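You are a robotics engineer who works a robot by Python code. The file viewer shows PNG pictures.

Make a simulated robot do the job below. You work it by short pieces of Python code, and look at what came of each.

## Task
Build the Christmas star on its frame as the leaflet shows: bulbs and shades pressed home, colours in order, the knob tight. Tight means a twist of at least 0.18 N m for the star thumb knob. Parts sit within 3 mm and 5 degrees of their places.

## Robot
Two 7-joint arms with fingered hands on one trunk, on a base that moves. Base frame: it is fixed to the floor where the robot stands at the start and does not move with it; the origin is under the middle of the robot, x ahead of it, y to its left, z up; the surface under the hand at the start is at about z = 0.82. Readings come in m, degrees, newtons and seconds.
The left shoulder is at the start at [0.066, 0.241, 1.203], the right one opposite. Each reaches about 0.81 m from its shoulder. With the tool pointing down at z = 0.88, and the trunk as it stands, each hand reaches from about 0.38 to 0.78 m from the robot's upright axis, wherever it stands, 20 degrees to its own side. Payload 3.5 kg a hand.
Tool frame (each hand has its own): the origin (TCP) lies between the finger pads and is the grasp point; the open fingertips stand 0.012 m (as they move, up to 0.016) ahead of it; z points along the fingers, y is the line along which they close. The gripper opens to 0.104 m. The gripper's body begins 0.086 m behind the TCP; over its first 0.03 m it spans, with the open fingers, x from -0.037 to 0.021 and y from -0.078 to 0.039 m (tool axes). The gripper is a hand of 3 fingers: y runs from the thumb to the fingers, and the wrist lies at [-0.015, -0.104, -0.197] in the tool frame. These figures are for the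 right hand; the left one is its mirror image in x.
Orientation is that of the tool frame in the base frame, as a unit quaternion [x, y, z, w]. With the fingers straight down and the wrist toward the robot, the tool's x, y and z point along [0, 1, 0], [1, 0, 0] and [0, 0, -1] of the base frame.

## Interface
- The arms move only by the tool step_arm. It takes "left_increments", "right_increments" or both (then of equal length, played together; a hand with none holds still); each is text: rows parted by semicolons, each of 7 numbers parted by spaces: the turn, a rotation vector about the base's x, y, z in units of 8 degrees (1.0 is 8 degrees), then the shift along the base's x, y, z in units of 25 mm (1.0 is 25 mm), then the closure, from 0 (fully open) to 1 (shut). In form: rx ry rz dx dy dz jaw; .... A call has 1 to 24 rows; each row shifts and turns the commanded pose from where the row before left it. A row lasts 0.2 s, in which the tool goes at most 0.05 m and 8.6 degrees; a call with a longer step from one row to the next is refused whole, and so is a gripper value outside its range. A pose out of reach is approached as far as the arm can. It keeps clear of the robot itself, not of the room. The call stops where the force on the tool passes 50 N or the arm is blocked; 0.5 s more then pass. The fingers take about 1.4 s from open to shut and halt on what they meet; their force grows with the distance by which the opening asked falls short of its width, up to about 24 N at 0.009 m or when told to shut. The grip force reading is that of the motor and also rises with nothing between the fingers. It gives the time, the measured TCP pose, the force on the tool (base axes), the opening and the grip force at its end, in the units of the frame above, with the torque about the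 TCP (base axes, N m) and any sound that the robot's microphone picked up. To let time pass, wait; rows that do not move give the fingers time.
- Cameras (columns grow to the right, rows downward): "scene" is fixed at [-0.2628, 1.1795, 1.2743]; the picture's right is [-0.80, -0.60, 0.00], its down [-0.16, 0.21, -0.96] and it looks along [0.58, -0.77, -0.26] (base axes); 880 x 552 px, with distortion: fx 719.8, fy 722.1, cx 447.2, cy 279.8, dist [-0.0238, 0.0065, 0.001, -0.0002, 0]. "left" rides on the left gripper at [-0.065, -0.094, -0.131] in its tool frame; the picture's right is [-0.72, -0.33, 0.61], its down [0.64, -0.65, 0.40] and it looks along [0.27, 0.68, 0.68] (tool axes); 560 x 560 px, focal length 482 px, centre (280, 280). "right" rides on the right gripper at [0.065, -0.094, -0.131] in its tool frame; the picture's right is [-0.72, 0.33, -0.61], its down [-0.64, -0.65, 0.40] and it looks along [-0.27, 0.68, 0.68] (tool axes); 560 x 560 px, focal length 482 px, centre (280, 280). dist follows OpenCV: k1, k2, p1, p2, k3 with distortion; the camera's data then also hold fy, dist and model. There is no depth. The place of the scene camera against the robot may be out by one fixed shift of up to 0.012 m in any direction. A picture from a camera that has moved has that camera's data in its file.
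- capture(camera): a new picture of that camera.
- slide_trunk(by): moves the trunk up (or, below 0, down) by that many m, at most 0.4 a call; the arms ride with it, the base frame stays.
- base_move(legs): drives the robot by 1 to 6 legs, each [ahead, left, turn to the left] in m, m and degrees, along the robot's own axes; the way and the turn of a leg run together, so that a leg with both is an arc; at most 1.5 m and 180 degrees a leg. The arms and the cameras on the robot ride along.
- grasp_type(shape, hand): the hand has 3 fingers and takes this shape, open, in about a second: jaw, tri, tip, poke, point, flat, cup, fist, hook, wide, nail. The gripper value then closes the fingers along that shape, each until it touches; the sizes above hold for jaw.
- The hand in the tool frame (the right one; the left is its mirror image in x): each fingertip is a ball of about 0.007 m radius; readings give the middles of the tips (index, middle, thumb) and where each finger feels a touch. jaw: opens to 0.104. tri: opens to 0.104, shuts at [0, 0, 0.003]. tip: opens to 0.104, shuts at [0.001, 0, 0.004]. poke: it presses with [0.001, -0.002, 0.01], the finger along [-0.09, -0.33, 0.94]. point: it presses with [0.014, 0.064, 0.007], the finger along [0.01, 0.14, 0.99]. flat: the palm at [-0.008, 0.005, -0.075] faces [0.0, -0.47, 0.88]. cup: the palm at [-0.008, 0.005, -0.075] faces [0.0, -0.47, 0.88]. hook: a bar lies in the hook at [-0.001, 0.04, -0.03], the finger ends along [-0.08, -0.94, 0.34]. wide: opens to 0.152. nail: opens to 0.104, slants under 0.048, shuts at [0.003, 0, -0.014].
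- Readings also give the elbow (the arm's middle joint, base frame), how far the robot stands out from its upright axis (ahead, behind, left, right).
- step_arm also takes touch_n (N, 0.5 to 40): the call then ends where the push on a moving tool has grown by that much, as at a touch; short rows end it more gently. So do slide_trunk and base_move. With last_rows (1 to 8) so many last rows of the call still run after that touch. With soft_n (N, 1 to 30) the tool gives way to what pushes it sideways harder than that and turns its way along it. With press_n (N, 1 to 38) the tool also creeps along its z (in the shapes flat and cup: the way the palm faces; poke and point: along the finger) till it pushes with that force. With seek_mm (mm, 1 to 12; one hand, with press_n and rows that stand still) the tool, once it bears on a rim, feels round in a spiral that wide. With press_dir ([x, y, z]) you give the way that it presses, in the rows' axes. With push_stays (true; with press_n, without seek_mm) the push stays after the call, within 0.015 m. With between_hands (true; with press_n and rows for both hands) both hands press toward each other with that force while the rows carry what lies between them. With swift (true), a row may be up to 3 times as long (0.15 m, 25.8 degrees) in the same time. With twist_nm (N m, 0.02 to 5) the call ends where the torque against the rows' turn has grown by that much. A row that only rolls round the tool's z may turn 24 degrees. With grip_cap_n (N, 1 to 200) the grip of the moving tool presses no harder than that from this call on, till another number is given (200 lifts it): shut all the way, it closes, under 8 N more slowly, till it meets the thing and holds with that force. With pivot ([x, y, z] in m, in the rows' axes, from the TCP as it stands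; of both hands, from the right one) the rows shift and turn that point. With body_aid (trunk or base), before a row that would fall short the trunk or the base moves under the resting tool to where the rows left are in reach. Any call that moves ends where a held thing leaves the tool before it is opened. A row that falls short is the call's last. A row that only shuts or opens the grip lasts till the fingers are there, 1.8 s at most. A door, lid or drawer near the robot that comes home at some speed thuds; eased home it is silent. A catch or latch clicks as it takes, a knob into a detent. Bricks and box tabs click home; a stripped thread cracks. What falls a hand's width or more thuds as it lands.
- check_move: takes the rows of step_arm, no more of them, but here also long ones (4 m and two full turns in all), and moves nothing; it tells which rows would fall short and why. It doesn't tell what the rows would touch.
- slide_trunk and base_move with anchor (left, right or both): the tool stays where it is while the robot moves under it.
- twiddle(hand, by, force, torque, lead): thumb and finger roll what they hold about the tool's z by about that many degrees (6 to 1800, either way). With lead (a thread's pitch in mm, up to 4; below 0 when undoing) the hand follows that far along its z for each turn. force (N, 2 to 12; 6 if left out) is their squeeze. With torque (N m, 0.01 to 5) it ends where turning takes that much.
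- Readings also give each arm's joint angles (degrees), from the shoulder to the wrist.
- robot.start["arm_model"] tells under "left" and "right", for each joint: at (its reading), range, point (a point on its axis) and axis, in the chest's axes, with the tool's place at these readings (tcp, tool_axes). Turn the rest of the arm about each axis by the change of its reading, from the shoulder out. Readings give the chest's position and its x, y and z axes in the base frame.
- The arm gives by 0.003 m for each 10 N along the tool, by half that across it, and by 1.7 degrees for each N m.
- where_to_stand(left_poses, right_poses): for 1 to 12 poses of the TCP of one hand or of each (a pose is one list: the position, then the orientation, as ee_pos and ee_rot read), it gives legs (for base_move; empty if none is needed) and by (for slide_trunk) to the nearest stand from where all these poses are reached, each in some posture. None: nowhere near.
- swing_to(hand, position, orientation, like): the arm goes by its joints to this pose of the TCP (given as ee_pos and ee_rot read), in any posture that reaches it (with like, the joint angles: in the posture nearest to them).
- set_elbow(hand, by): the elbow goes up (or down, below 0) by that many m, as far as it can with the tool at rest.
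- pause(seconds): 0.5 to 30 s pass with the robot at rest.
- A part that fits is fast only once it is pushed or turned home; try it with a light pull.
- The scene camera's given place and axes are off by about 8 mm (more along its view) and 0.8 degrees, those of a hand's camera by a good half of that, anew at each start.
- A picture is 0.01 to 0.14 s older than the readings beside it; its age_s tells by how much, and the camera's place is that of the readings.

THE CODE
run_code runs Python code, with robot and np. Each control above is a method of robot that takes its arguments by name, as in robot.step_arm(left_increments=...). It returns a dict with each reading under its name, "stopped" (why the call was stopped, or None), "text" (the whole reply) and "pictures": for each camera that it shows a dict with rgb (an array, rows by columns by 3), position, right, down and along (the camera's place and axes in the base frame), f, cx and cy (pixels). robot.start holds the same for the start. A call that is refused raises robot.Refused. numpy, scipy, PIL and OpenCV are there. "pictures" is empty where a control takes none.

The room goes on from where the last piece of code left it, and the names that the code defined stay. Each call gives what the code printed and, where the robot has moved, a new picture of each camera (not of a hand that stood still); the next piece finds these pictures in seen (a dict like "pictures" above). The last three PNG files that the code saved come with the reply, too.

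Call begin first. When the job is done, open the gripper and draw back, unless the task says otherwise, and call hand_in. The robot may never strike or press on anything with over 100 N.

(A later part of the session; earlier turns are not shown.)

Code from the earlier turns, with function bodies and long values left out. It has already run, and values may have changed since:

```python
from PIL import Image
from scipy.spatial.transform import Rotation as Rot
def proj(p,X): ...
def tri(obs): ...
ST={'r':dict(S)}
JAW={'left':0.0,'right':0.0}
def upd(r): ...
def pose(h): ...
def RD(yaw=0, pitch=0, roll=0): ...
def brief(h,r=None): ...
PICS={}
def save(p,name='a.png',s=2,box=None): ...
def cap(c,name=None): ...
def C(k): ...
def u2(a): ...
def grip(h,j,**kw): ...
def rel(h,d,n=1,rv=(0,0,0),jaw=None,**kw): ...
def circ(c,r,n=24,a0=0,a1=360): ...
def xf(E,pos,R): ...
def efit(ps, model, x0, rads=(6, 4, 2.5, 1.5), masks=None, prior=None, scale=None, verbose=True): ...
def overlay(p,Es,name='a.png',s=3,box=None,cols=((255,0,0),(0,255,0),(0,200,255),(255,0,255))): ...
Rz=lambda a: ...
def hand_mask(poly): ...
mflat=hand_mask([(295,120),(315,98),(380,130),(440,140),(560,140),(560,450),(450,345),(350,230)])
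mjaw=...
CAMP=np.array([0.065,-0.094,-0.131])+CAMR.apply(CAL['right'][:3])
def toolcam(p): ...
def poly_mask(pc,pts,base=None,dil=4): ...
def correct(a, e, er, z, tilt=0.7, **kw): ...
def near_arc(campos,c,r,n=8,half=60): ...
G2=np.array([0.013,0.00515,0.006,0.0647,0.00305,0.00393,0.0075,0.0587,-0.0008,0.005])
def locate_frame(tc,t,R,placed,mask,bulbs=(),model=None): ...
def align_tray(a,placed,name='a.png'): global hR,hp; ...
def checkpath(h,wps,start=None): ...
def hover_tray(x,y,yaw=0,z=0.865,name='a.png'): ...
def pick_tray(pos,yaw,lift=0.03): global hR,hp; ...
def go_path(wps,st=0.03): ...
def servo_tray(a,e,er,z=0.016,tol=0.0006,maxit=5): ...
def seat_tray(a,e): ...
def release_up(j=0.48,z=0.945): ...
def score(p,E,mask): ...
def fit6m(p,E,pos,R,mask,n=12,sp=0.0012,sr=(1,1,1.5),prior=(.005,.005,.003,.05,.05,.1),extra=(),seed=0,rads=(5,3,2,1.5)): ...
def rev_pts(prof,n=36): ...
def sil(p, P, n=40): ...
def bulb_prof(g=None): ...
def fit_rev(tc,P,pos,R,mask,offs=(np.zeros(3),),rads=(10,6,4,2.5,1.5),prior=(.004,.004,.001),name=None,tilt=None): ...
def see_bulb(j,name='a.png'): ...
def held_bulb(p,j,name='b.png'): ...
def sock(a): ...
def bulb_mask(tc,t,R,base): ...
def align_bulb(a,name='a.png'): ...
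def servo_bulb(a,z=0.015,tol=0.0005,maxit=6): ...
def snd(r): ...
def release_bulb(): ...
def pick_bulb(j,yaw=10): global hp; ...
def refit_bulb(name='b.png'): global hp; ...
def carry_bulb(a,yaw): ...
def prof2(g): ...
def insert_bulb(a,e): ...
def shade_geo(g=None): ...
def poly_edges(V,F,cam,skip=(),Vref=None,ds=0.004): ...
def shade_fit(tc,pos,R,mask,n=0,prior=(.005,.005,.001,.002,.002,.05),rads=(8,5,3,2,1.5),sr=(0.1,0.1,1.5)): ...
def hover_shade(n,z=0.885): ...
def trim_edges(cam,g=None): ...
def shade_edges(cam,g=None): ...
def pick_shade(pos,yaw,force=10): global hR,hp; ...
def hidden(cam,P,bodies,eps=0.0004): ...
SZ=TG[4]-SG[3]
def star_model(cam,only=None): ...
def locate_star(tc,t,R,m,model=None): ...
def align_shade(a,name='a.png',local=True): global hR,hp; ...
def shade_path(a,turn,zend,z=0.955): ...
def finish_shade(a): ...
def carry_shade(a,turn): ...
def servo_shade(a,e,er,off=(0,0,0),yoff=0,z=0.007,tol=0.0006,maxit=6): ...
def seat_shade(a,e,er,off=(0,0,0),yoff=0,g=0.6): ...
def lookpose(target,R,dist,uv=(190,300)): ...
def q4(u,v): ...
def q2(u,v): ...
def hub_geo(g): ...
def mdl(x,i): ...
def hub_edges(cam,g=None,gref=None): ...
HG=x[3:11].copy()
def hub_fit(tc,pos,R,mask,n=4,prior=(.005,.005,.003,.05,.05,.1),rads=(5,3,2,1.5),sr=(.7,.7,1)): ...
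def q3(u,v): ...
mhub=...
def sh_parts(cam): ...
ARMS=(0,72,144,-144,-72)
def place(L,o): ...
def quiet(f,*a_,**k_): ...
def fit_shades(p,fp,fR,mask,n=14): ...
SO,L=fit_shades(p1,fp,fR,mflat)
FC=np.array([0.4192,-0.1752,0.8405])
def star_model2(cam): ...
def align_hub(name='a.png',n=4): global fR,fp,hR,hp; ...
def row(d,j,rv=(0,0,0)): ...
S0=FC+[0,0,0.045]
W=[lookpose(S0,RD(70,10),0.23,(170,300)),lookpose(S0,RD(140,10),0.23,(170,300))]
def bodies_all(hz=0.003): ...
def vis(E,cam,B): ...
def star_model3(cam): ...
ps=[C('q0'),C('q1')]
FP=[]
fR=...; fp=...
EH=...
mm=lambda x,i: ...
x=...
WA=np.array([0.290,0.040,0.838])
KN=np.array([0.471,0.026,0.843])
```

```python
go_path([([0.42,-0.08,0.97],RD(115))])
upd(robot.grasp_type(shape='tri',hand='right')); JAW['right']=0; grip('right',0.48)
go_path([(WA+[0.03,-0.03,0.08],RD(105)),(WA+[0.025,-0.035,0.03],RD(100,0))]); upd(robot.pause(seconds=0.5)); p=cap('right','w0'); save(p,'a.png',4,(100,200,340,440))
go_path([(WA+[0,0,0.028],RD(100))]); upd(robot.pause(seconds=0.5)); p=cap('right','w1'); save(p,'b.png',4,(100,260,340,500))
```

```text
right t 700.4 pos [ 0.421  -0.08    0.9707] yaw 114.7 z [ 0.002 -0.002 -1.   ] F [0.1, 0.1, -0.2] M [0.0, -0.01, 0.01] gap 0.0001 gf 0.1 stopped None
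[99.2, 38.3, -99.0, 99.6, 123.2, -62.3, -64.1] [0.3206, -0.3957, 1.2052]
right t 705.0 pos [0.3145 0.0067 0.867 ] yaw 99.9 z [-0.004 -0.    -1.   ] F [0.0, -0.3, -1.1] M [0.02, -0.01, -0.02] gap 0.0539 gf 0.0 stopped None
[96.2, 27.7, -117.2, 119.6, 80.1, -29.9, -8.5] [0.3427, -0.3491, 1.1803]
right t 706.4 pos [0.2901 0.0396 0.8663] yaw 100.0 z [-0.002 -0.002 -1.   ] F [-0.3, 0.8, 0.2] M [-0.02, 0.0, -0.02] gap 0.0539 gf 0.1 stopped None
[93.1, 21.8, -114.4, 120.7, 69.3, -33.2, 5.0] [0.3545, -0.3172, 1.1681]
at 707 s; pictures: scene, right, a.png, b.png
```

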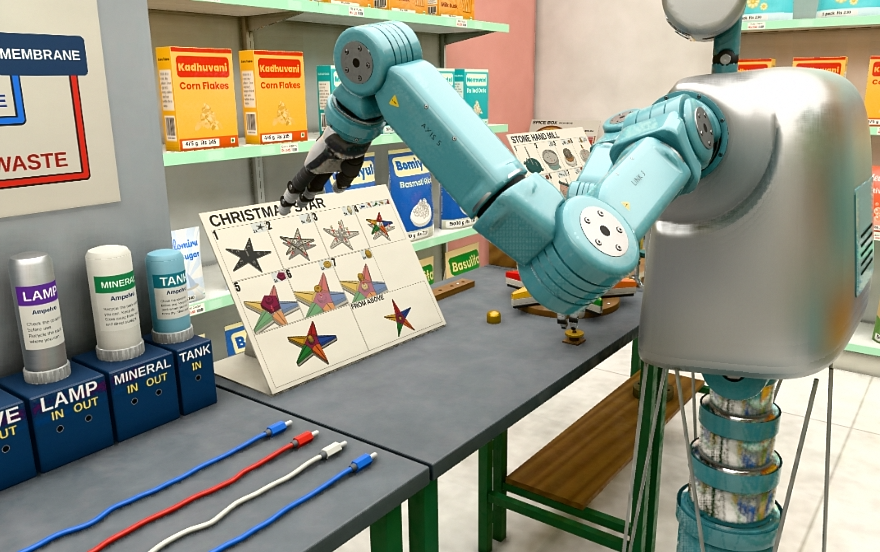

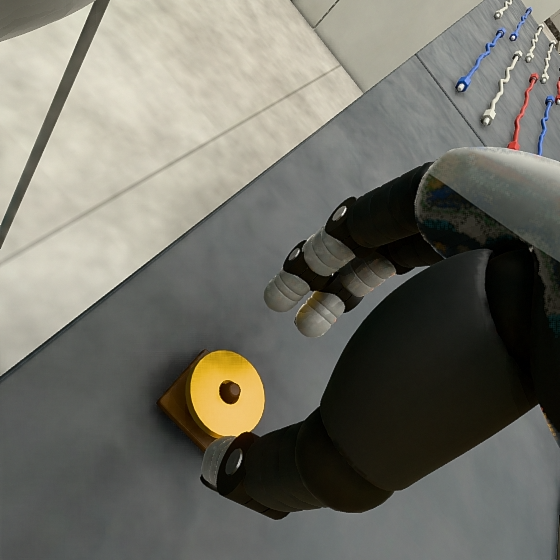

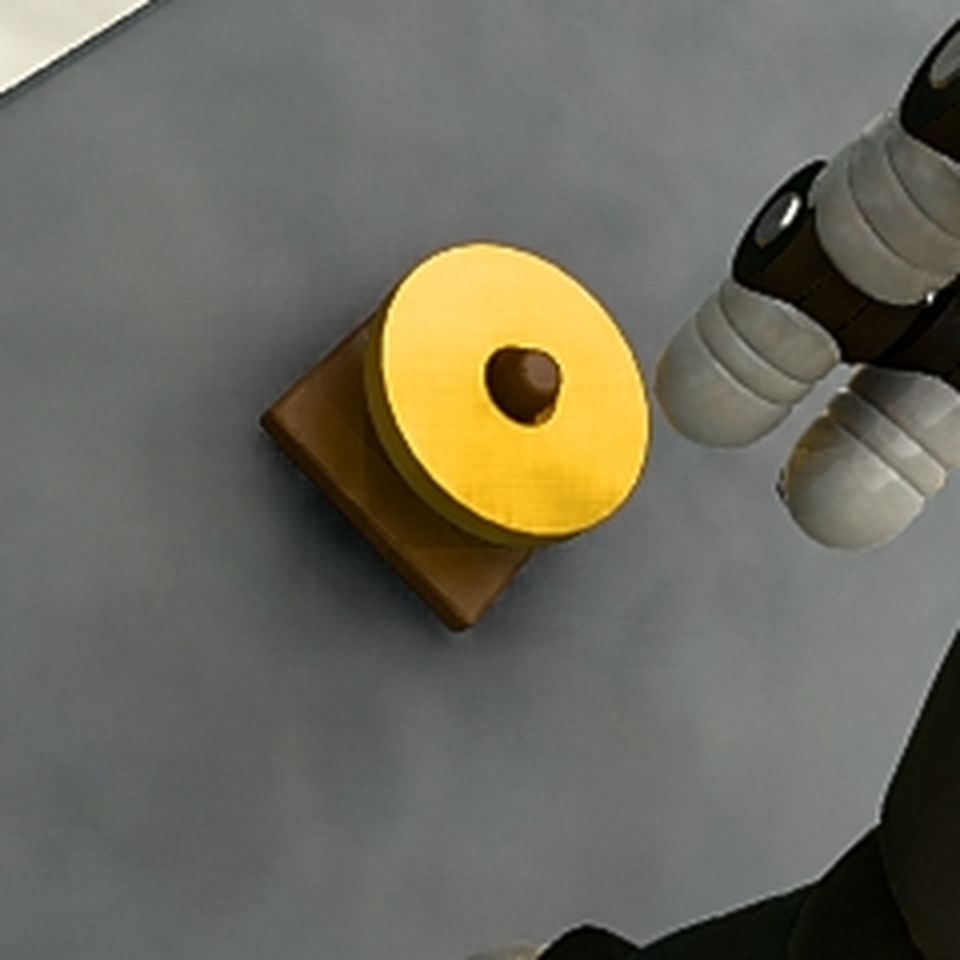

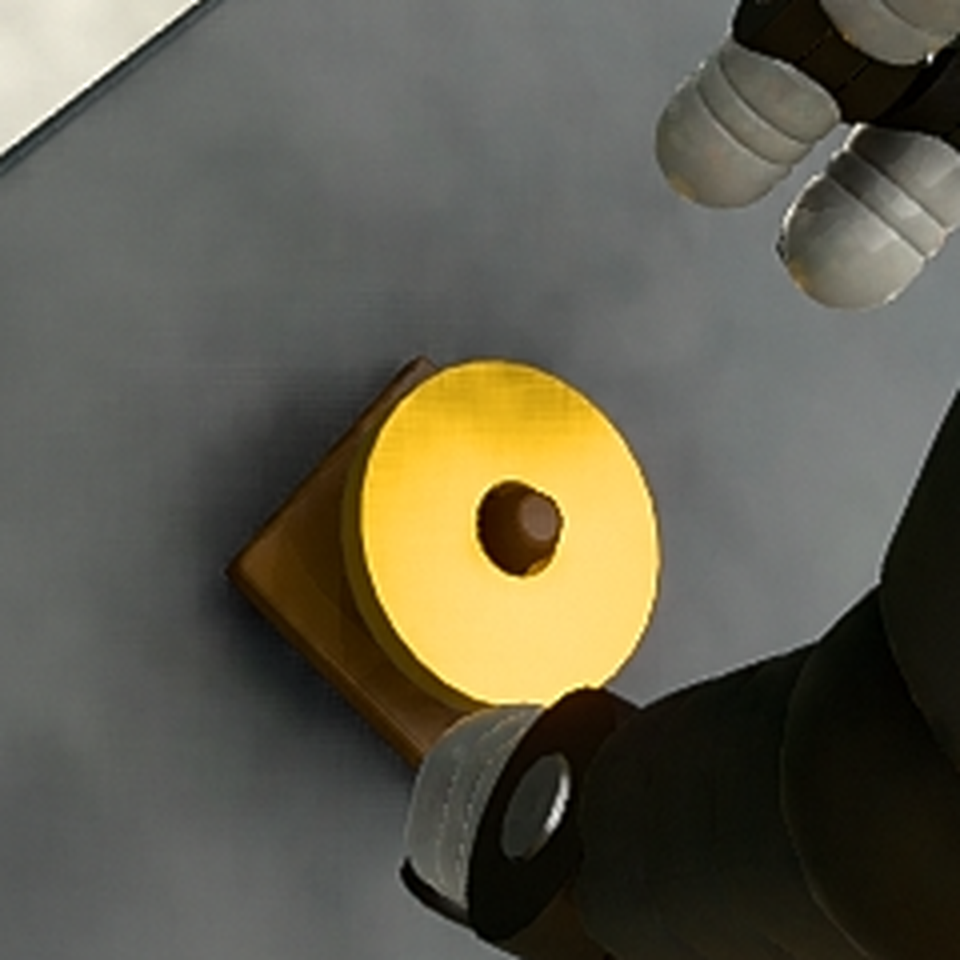

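```python
def wash_edges(cam,g,hole=False):
    L=[circ([0,0,0],g[0],48),near_arc(cam,np.array([0,0,-g[1]]),g[0],14,60)]
    if hole: L.append(circ([0,0,0],g[2],20))
    return np.vstack(L)
ks=['w0','w1','q1','h6']; ps=[C(k) for k in ks]
mm=lambda x,i: xf(wash_edges(ps[i]['position']-WA,x[3:5]),WA+x[:3]+(x[5+3*(i-1):8+3*(i-1)] if i else 0),Rz(0))
x=efit(ps,mm,np.r_[0,0,0,0.017,0.004,np.zeros(9)],rads=(6,4,2.5,1.5),masks=[mjaw,mjaw,mflat,mjaw],prior=[.01]*5+[.0007]*9); print((x*1000).round(2))
ims=[overlay(ps[i],[mm(x,i)],None,5,tuple(np.r_[np.round(proj(ps[i],WA[None])[0])-60,np.round(proj(ps[i],WA[None])[0])+60].astype(int)),cols=[(255,0,0)]) for i in range(3)]
Image.fromarray(np.hstack(ims)).save('a.png')
X,e_=tri([(ps[0],100+(262+.5)/4-.5,200+(420+.5)/4-.5),(ps[1],100+(228+.5)/4-.5,260+(570+.5)/4-.5),(ps[2],270+(112+.5)/10-.5,200+(245+.5)/10-.5)]); print(X,e_)
X,e_=tri([(ps[0],100+(538+.5)/4-.5,200+(375+.5)/4-.5),(ps[1],100+(538+.5)/4-.5,260+(520+.5)/4-.5),(ps[2],270+(418+.5)/10-.5,200+(285+.5)/10-.5)]); print('pin',X,e_)
```

```text
fit n 254 inl 252 med 0.22
[-0.12  0.67 -0.98 16.89  3.87 -0.29  0.9   0.42 -0.26  0.02  0.26  0.51  0.04  0.89]
[0.2741 0.0257 0.82  ] [array([ 0.3, -1.2]), array([-1. ,  1.3]), array([0.2, 0.2])]
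pin [0.2898 0.0411 0.8407] [array([ 0.7, -1.4]), array([-1. ,  1.4]), array([0.1, 0.2])]
at 707 s; pictures: a.png
```

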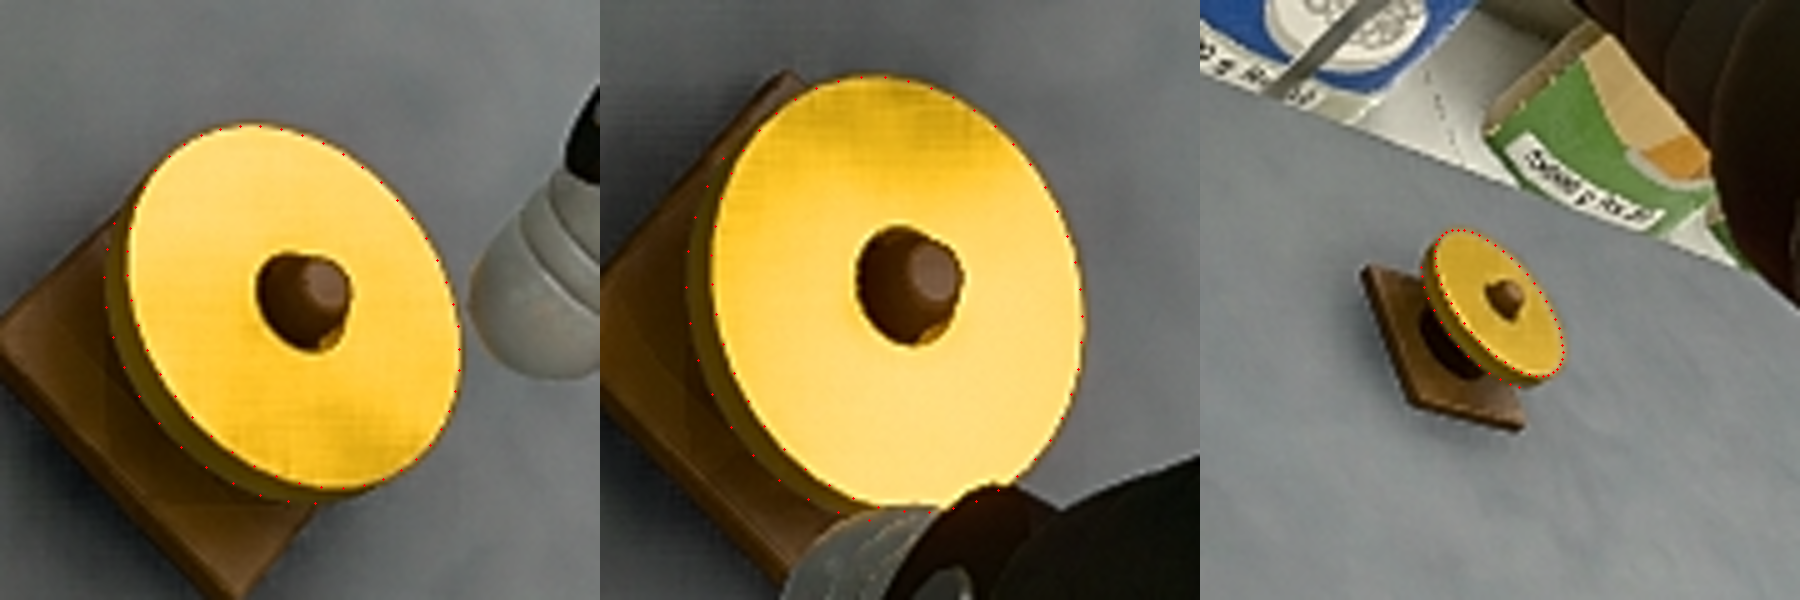

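```python
WG=np.array([0.017,0.004,0.0046])
def wash_fit(tc,pos,R,mask,n=6,prior=(.005,.005,.003,.01,.01,.001),rads=(6,4,2.5,1.5),sr=(.2,.2,0),hole=False,sp=0.0012):
    E=wash_edges(R.inv().apply(CAMP-pos),WG,hole); pos,R=fit6m(tc,E,pos,R,mask,n=n,prior=prior,rads=rads,sr=sr,sp=sp); return pos,R,E
WA=np.array([0.2898,0.0409,0.8375])
t,R=pose('right'); tc=toolcam(PICS['w1'])
hp,hR,E=wash_fit(tc,R.inv().apply(WA-t),R.inv(),mjaw); P=t+R.apply(hp); print(hp,P)
d=np.r_[P[:2],0.8388]-t+R.apply([0,0.001,0])
rel('right',[d[0],d[1],-0.012],n=3)
r=rel('right',[0,0,d[2]+0.012],n=7,touch_n=2.0); brief('right')
upd(robot.pause(seconds=0.5)); p=cap('right'); t,R=pose('right'); tc=toolcam(p)
hp,hR,E=wash_fit(tc,R.inv().apply(WA-t),R.inv(),mjaw); print(hp,t+R.apply(hp),ST['r']['right_fingertips'])
overlay(tc,[xf(E,hp,hR)],'a.png',4,(150,250,400,520));
```

```text
best score 50.8
[-0.0011  0.0008  0.0307] [0.2907 0.0406 0.8355]
right t 709.6 pos [0.2895 0.0406 0.8386] yaw 100.0 z [-0.002 -0.002 -1.   ] F [-0.7, 0.2, -1.1] M [-0.01, 0.0, -0.02] gap 0.0539 gf 0.1 stopped None
best score 48.5
[-0.0011 -0.0012  0.0023] [0.2907 0.0397 0.8365] [[0.0087, 0.0333, 0.0032], [-0.0086, 0.0349, 0.0039], [0.0004, -0.0352, 0.003]]
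at 710 s; pictures: scene, right, a.png
```

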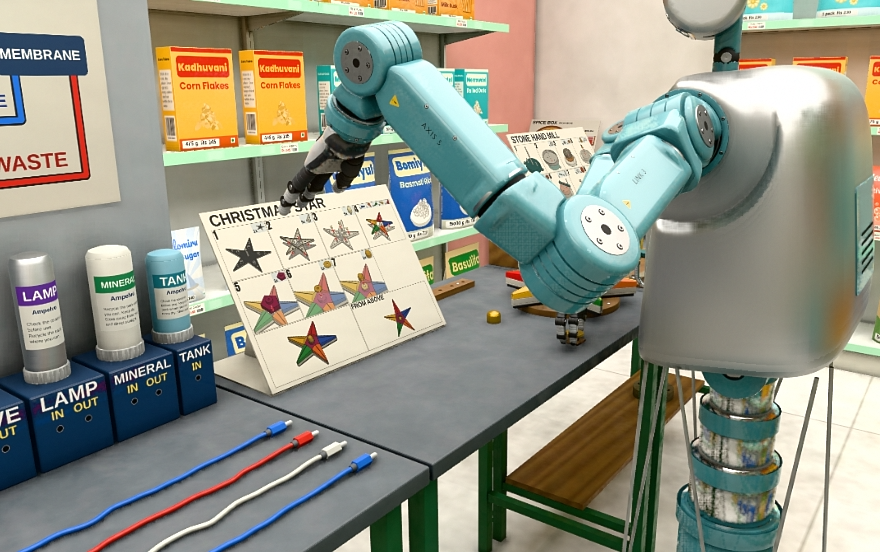

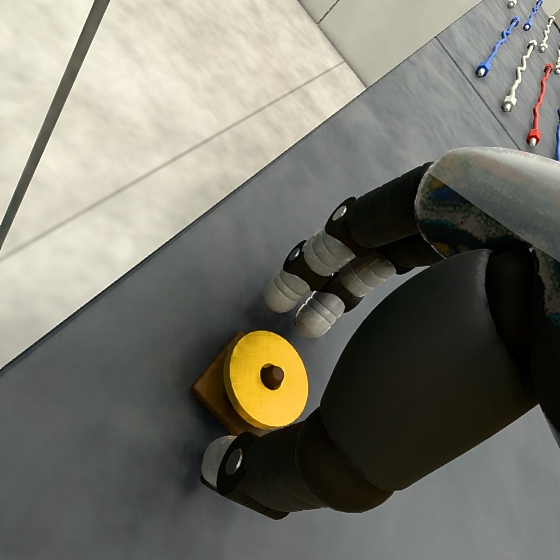

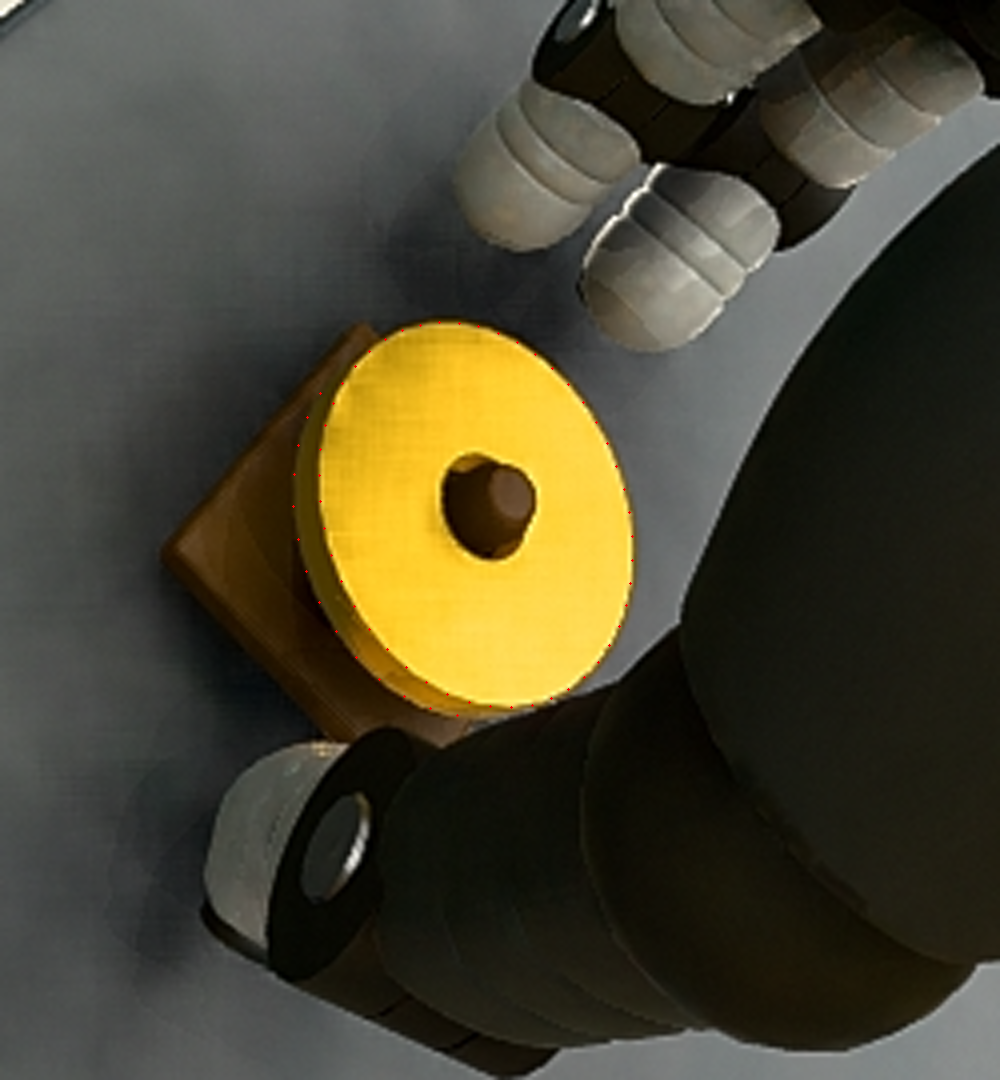

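```python
rel('right',R.apply([-0.0008,0,0.0009]),n=2,touch_n=2); brief('right')
grip('right',1.0,grip_cap_n=5); r=rel('right',[0,0,0],n=4); brief('right'); print(r.get('right_touch'),r['right_fingertips'],r['right_mean force'])
p=cap('right'); t,R=pose('right'); tc=toolcam(p)
hp,hR,E=wash_fit(tc,R.inv().apply(WA-t),R.inv(),mhub,n=12,prior=(.005,.005,.003,.05,.05,.001),sr=(1,1,0)); print(hp,t+R.apply(hp),(R*hR).apply([0,0,1]))
overlay(tc,[xf(E,hp,hR)],'a.png',4,(150,250,400,520));
```

```text
right t 710.7 pos [0.2896 0.042  0.838 ] yaw 100.0 z [-0.002 -0.002 -1.   ] F [-0.3, 0.1, -0.4] M [-0.02, -0.02, -0.03] gap 0.0539 gf 0.1 stopped None
right t 713.5 pos [0.2898 0.0418 0.839 ] yaw 100.0 z [-0.002 -0.002 -1.   ] F [0.7, -0.7, 0.0] M [0.01, 0.04, -0.04] gap 0.0275 gf 5.4 stopped None
[[0.0064, 0.0148, 0.0041], [-0.0069, 0.0139, 0.0046], [0.0014, -0.0178, 0.0033]] [[0.0089, 0.0184, 0.004], [-0.0086, 0.0189, 0.004], [-0.0002, -0.023, 0.0022]] [-0.32, -0.24, -0.09]
best score 23.6
[-0.0007  0.0004  0.0019] [0.2905 0.0423 0.8371] [-0.0179 -0.0136  0.9997]
at 714 s; pictures: scene, right, a.png
```

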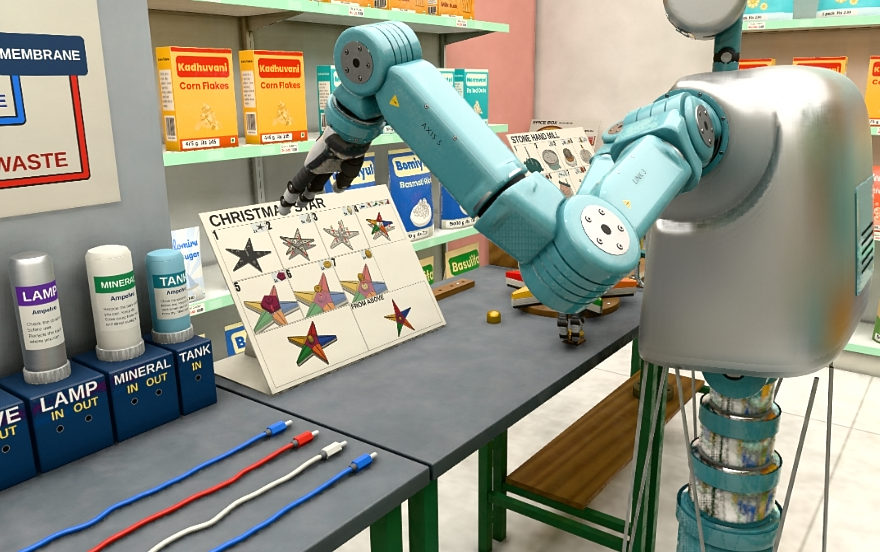

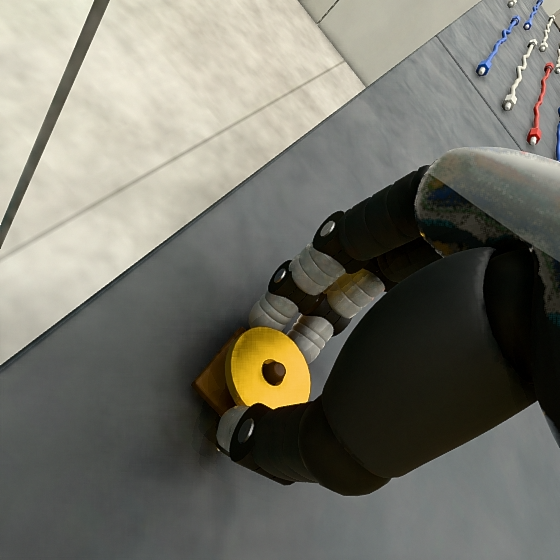

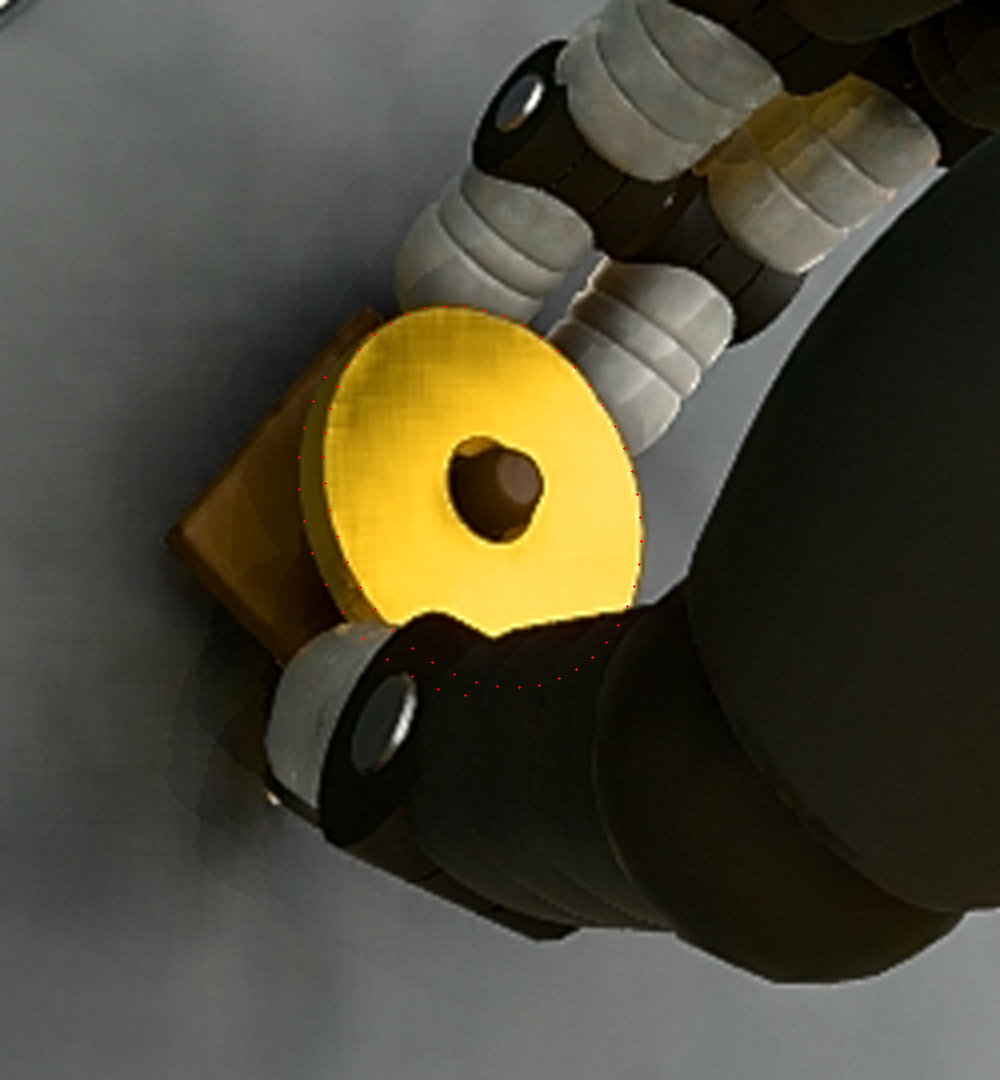

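```python
r=rel('right',[0,0,0.012],n=6); brief('right'); print(snd(r))
r=rel('right',[0,0,0.02],n=4); upd(robot.pause(seconds=0.5)); r=ST['r']; brief('right'); print(r.get('right_touch'),r['right_fingertips'],r['right_mean force'])
mwash=hand_mask([(212,440),(218,412),(240,402),(262,400),(276,405),(310,399),(320,388),(330,340),(345,300),(335,270),(330,215),(420,160),(450,140),(560,140),(560,440),(395,485),(360,500),(290,490),(240,470),(212,452)])
p=cap('right','w2'); t,R=pose('right'); tc=toolcam(p)
hp,hR,E=wash_fit(tc,hp,hR,mwash,n=16,prior=(.005,.005,.003,.1,.1,.001),sr=(3,3,0),hole=True); print(hp,(R*hR).apply([0,0,1]))
overlay(tc,[xf(E,hp,hR)],'a.png',6,(190,290,350,450));
```

```text
right t 715.1 pos [0.2912 0.0419 0.8503] yaw 100.0 z [-0.002 -0.002 -1.   ] F [1.5, 0.1, 0.4] M [0.03, 0.02, 0.0] gap 0.027 gf 4.7 stopped None
[]
right t 716.7 pos [0.2894 0.0417 0.8681] yaw 100.0 z [-0.002 -0.002 -1.   ] F [0.3, -0.5, 0.0] M [0.02, -0.01, 0.01] gap 0.027 gf 5.0 stopped None
[[0.0056, 0.0148, 0.0053], [-0.0061, 0.014, 0.0032], [0.0004, -0.0168, 0.0031]] [[0.0089, 0.0184, 0.004], [-0.0086, 0.0189, 0.004], [-0.0002, -0.023, 0.0022]] [0.06, 0.05, 0.25]
best score 55.6
[-0.0008  0.0002  0.0018] [-0.0242 -0.0129  0.9996]
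at 717 s; pictures: scene, right, a.png
```

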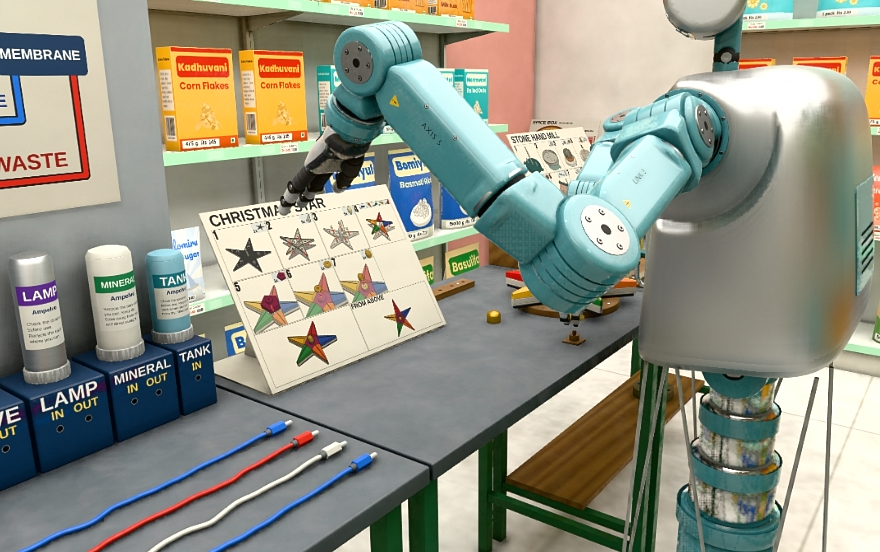

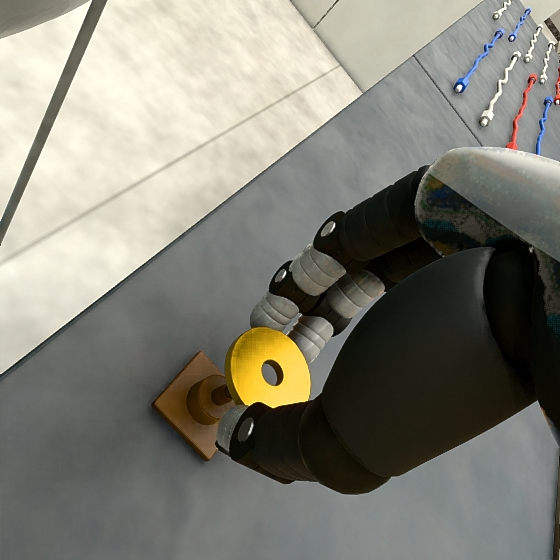

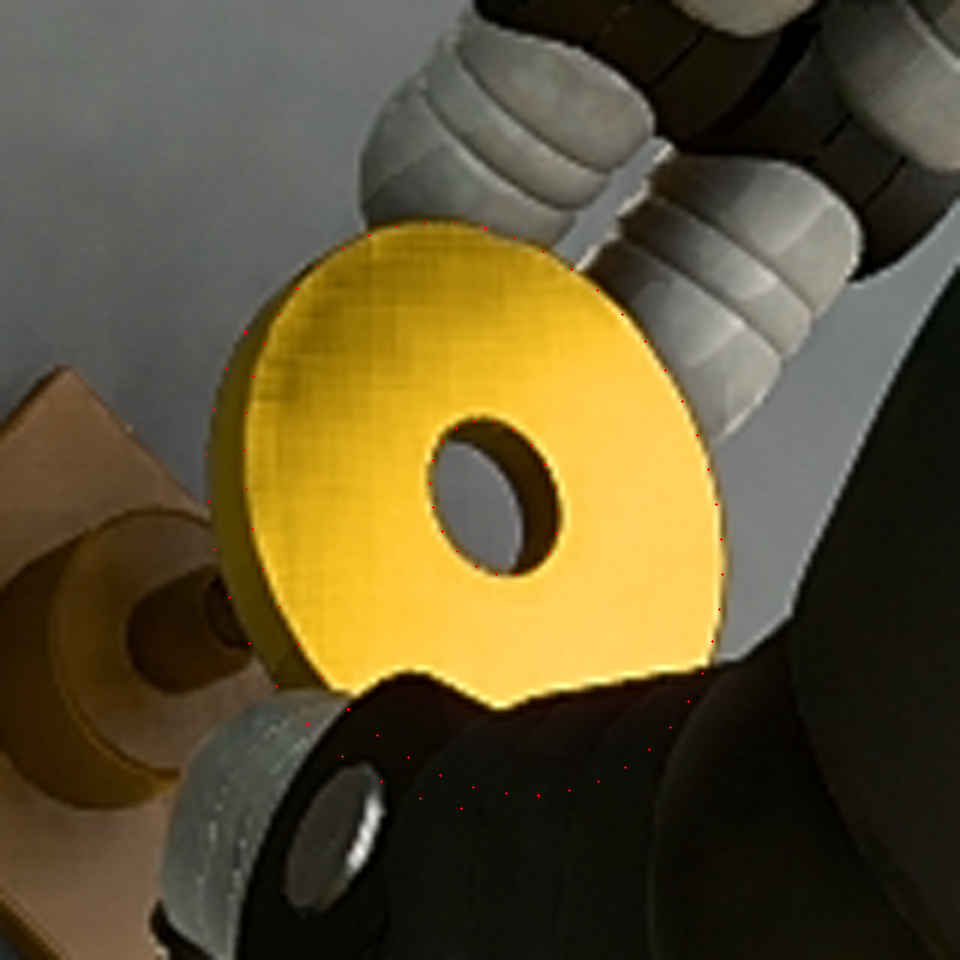

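```python
WG=np.array([0.0169,0.0039,0.0046])
def star_model4(cam):
    E=np.vstack([place(sh_parts(cam),SO2),xf(hub_edges(cam-[0,0,.0033]),np.array([-0.0003,0,0.0033]),Rot.from_rotvec([-.8,-.3,2.4],degrees=True))])
    return vis(E,cam,bodies_all(0.0033))
# the shades as they stand now
SO2=SO.copy()
for k,a_ in enumerate(ARMS):
    c=0.066*u2(a_); Ls=[vis(sh_parts(C(n_)['position']-FC)[k+1],C(n_)['position']-FC,bodies_all()) for n_ in ('q0','q1')]; pq=[C('q0'),C('q1')]
    m_=lambda q,i: xf(xf(xf(Ls[i],-c,Rz(0)),c+Rz(a_).apply([q[0],q[1],0]),Rz(q[2]*1000)),*FP[i][:2])
    rng=np.random.default_rng(0); res=[]
    for j in range(10):
        q=quiet(efit,pq,m_,rng.normal(0,1,3)*[.001,.001,.0008]*(j>0),rads=(3,2,1.5),masks=[mflat]*2); res.append((sum(score(pq[i],m_(q,i),mflat) for i in (0,1)),q))
    s_,q=max(res,key=lambda z:z[0]); SO2[k,:3]=q; print(a_,round(s_),(q*1000).round(2))
def align_wash(name='a.png'):
    global hp,hR,fp,fR
    upd(robot.pause(seconds=0.5)); p=cap('right'); tc=toolcam(p); t,R=pose('right')
    hp,hR,Eh=wash_fit(tc,hp,hR,mwash,n=4,prior=(.005,.005,.003,.1,.1,.001),sr=(1,1,0),hole=True,rads=(4,2.5,1.5),sp=0.0005)
    m=poly_mask(tc,[hR.apply(rev_pts([(0.017,0),(0.017,-0.004)],24))+hp],mhub|mwash,dil=3)
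    fp,fR,E,cam=locate_star(tc,t,R,m,model=star_model4)
    overlay(tc,[xf(Eh,hp,hR),xf(E,fp,fR)],name,4,(120,260,380,520),cols=[(255,0,0),(0,255,255)])
    e=fR.inv().apply(hp-fp); n_=(fR.inv()*hR).apply([0,0,1]); er=np.degrees([-n_[1],n_[0],0])
    print('frame',t+R.apply(fp),'hp',hp,'\n  off mm',(e*1000).round(2),'deg',er.round(2),'F',ST['r']['right_mean force']); return e,er
t,R=pose('right')
go_path([([0.31,0.02,0.95],RD(100)),(FC+[0,0,0.11],RD(100)),(FC+[0,0,0.085],RD(100))],st=0.015)
e,er=align_wash()
```

```text
0 175 [-0.32  0.81 -0.5 ]
72 200 [ 0.71 -0.59  0.3 ]
144 153 [-0.72 -0.69  0.62]
-144 113 [ 0.17 -0.59 -0.03]
-72 97 [ 0.19  0.57 -0.23]
right t 722.7 pos [ 0.4189 -0.1736  0.9288] yaw 100.0 z [-0.002  0.002 -1.   ] F [-0.1, 0.5, 0.1] M [-0.02, -0.02, -0.02] gap 0.027 gf 4.7 stopped None
[97.2, 55.7, -104.1, 105.9, 119.8, -55.3, -63.9] [0.2605, -0.4629, 1.1924]
best score 56.0
star score 236 frame [ 0.4188 -0.1752  0.8413] hp [-0.0003 -0.0004  0.0009] 
  off mm [ 0.29  1.48 86.67] deg [ 0.72 -1.41  0.  ] F [-0.22, 0.07, -0.29]
at 723 s; pictures: scene, right, a.png
```

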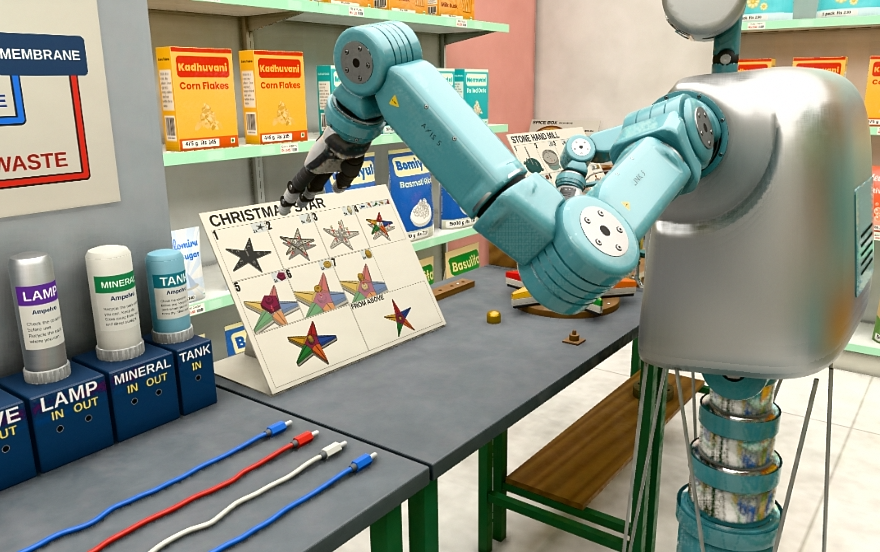

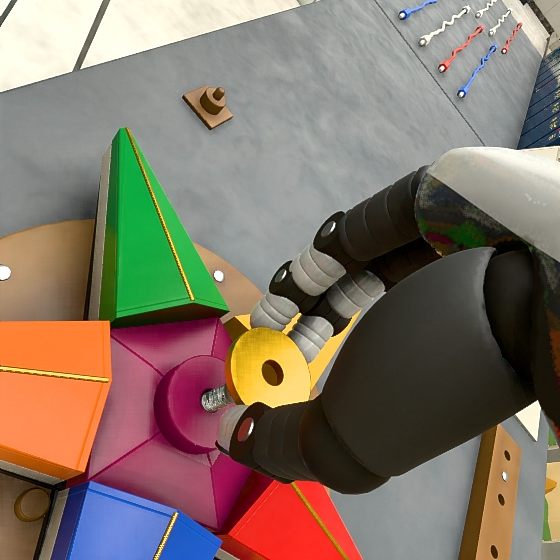

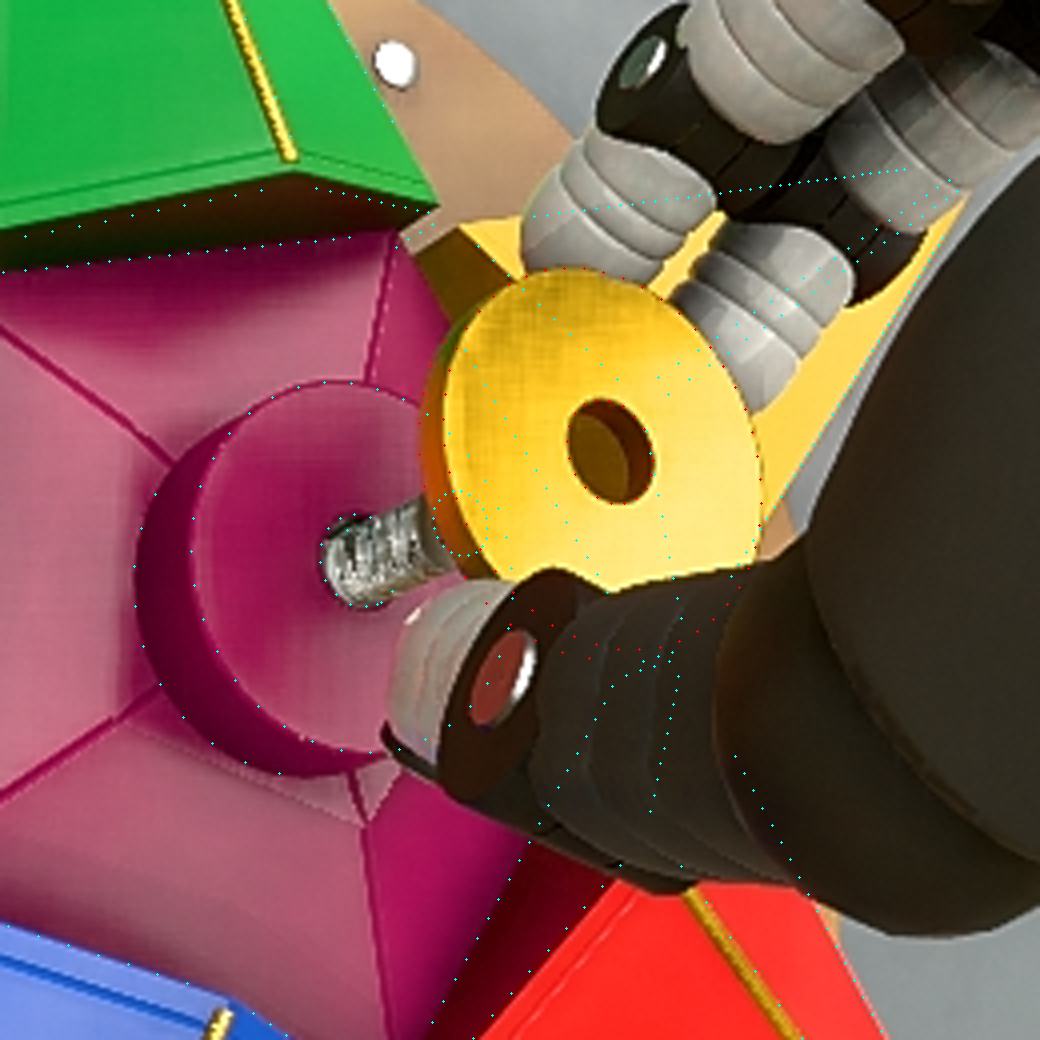

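```python
r=correct(0,e*[.8,.8,1],er*0.6,0.072,tilt=1.0,touch_n=1.5); print(r['stopped']); e,er=align_wash()
if np.hypot(*e[:2])>0.0009:
    r=correct(0,e*[.7,.7,1],er*0,0.071,touch_n=1.5); print(r['stopped']); e,er=align_wash()
```

```text
None
best score 55.5
star score 225 frame [ 0.4182 -0.175   0.8409] hp [-0.     -0.0008  0.0005] 
  off mm [ 0.62  0.17 72.02] deg [ 0.19 -1.34  0.  ] F [0.07, 0.2, -0.12]
at 725 s; pictures: scene, right, a.png
```

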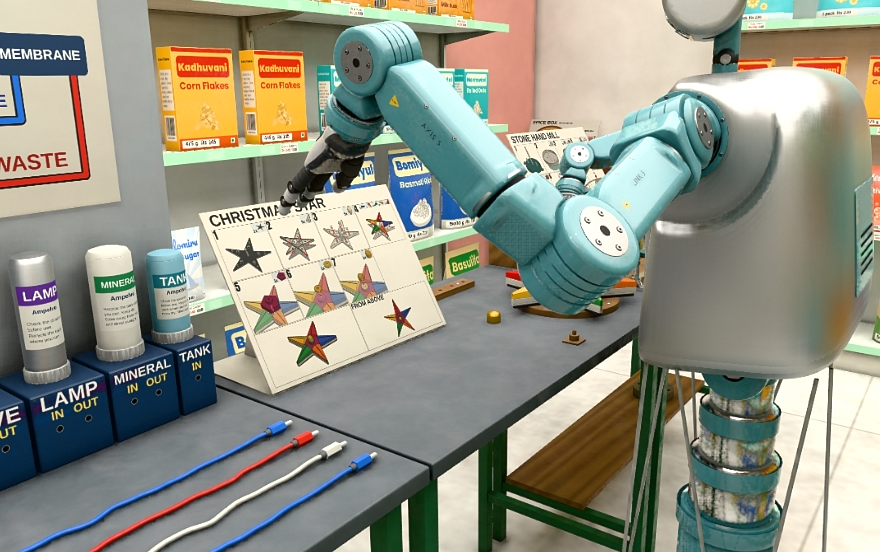

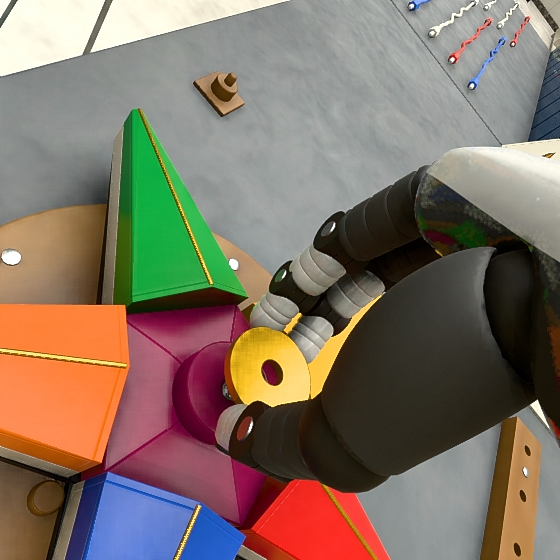

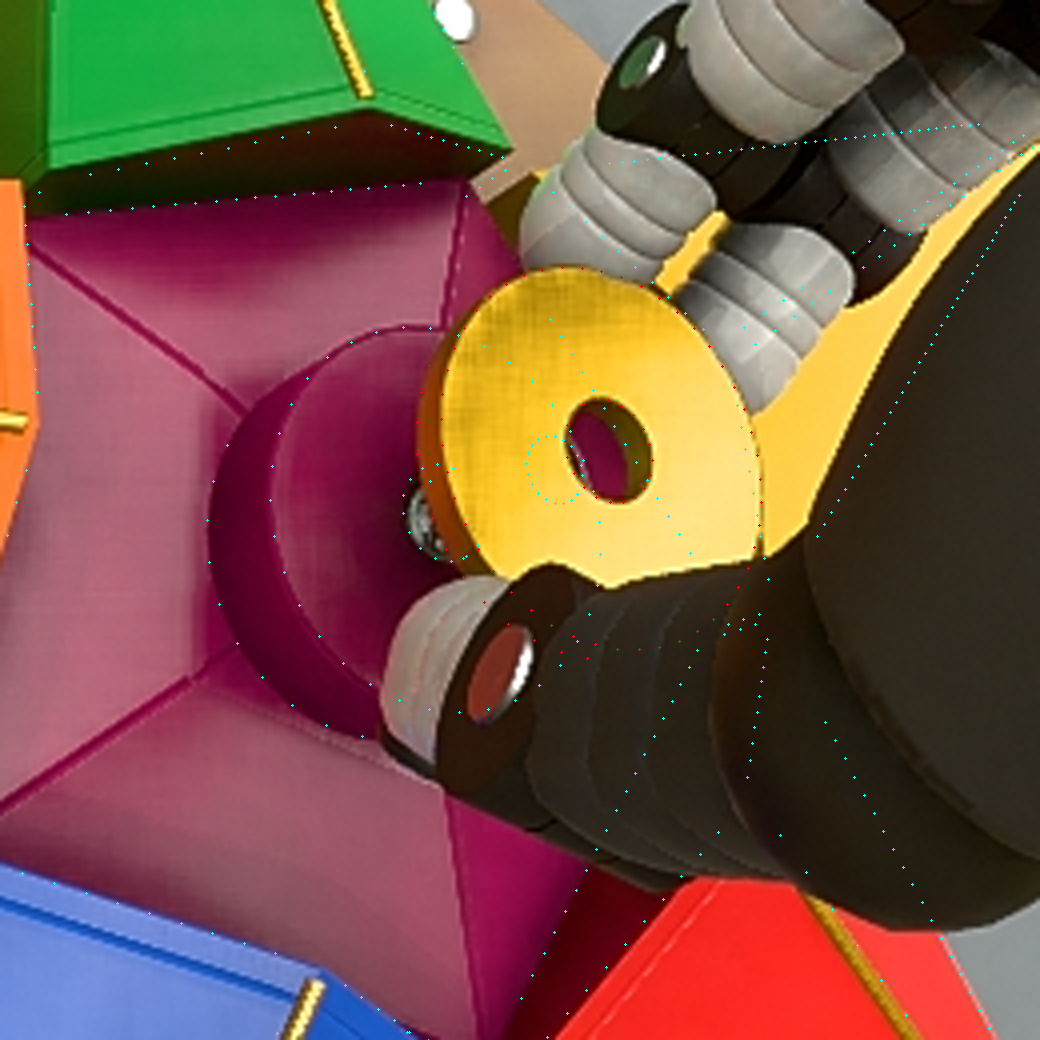

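```python
r=rel('right',[-0.0004,0,-0.010],n=12,touch_n=1.5); brief('right'); print(snd(r)); e,er=align_wash()
```

```text
right t 727.6 pos [ 0.4216 -0.176   0.9014] yaw 100.0 z [-0.01  -0.005 -1.   ] F [0.3, -0.2, 0.2] M [0.01, 0.0, 0.02] gap 0.0213 gf 2.8 stopped None
[]
best score 14.9
star score 221 frame [ 0.4196 -0.175   0.8395] hp [ 0.0016 -0.0025 -0.0029] 
  off mm [ 0.49 -3.42 64.88] deg [-1.58 -1.81  0.  ] F [-0.03, -0.01, 0.12]
at 728 s; pictures: scene, right, a.png
```

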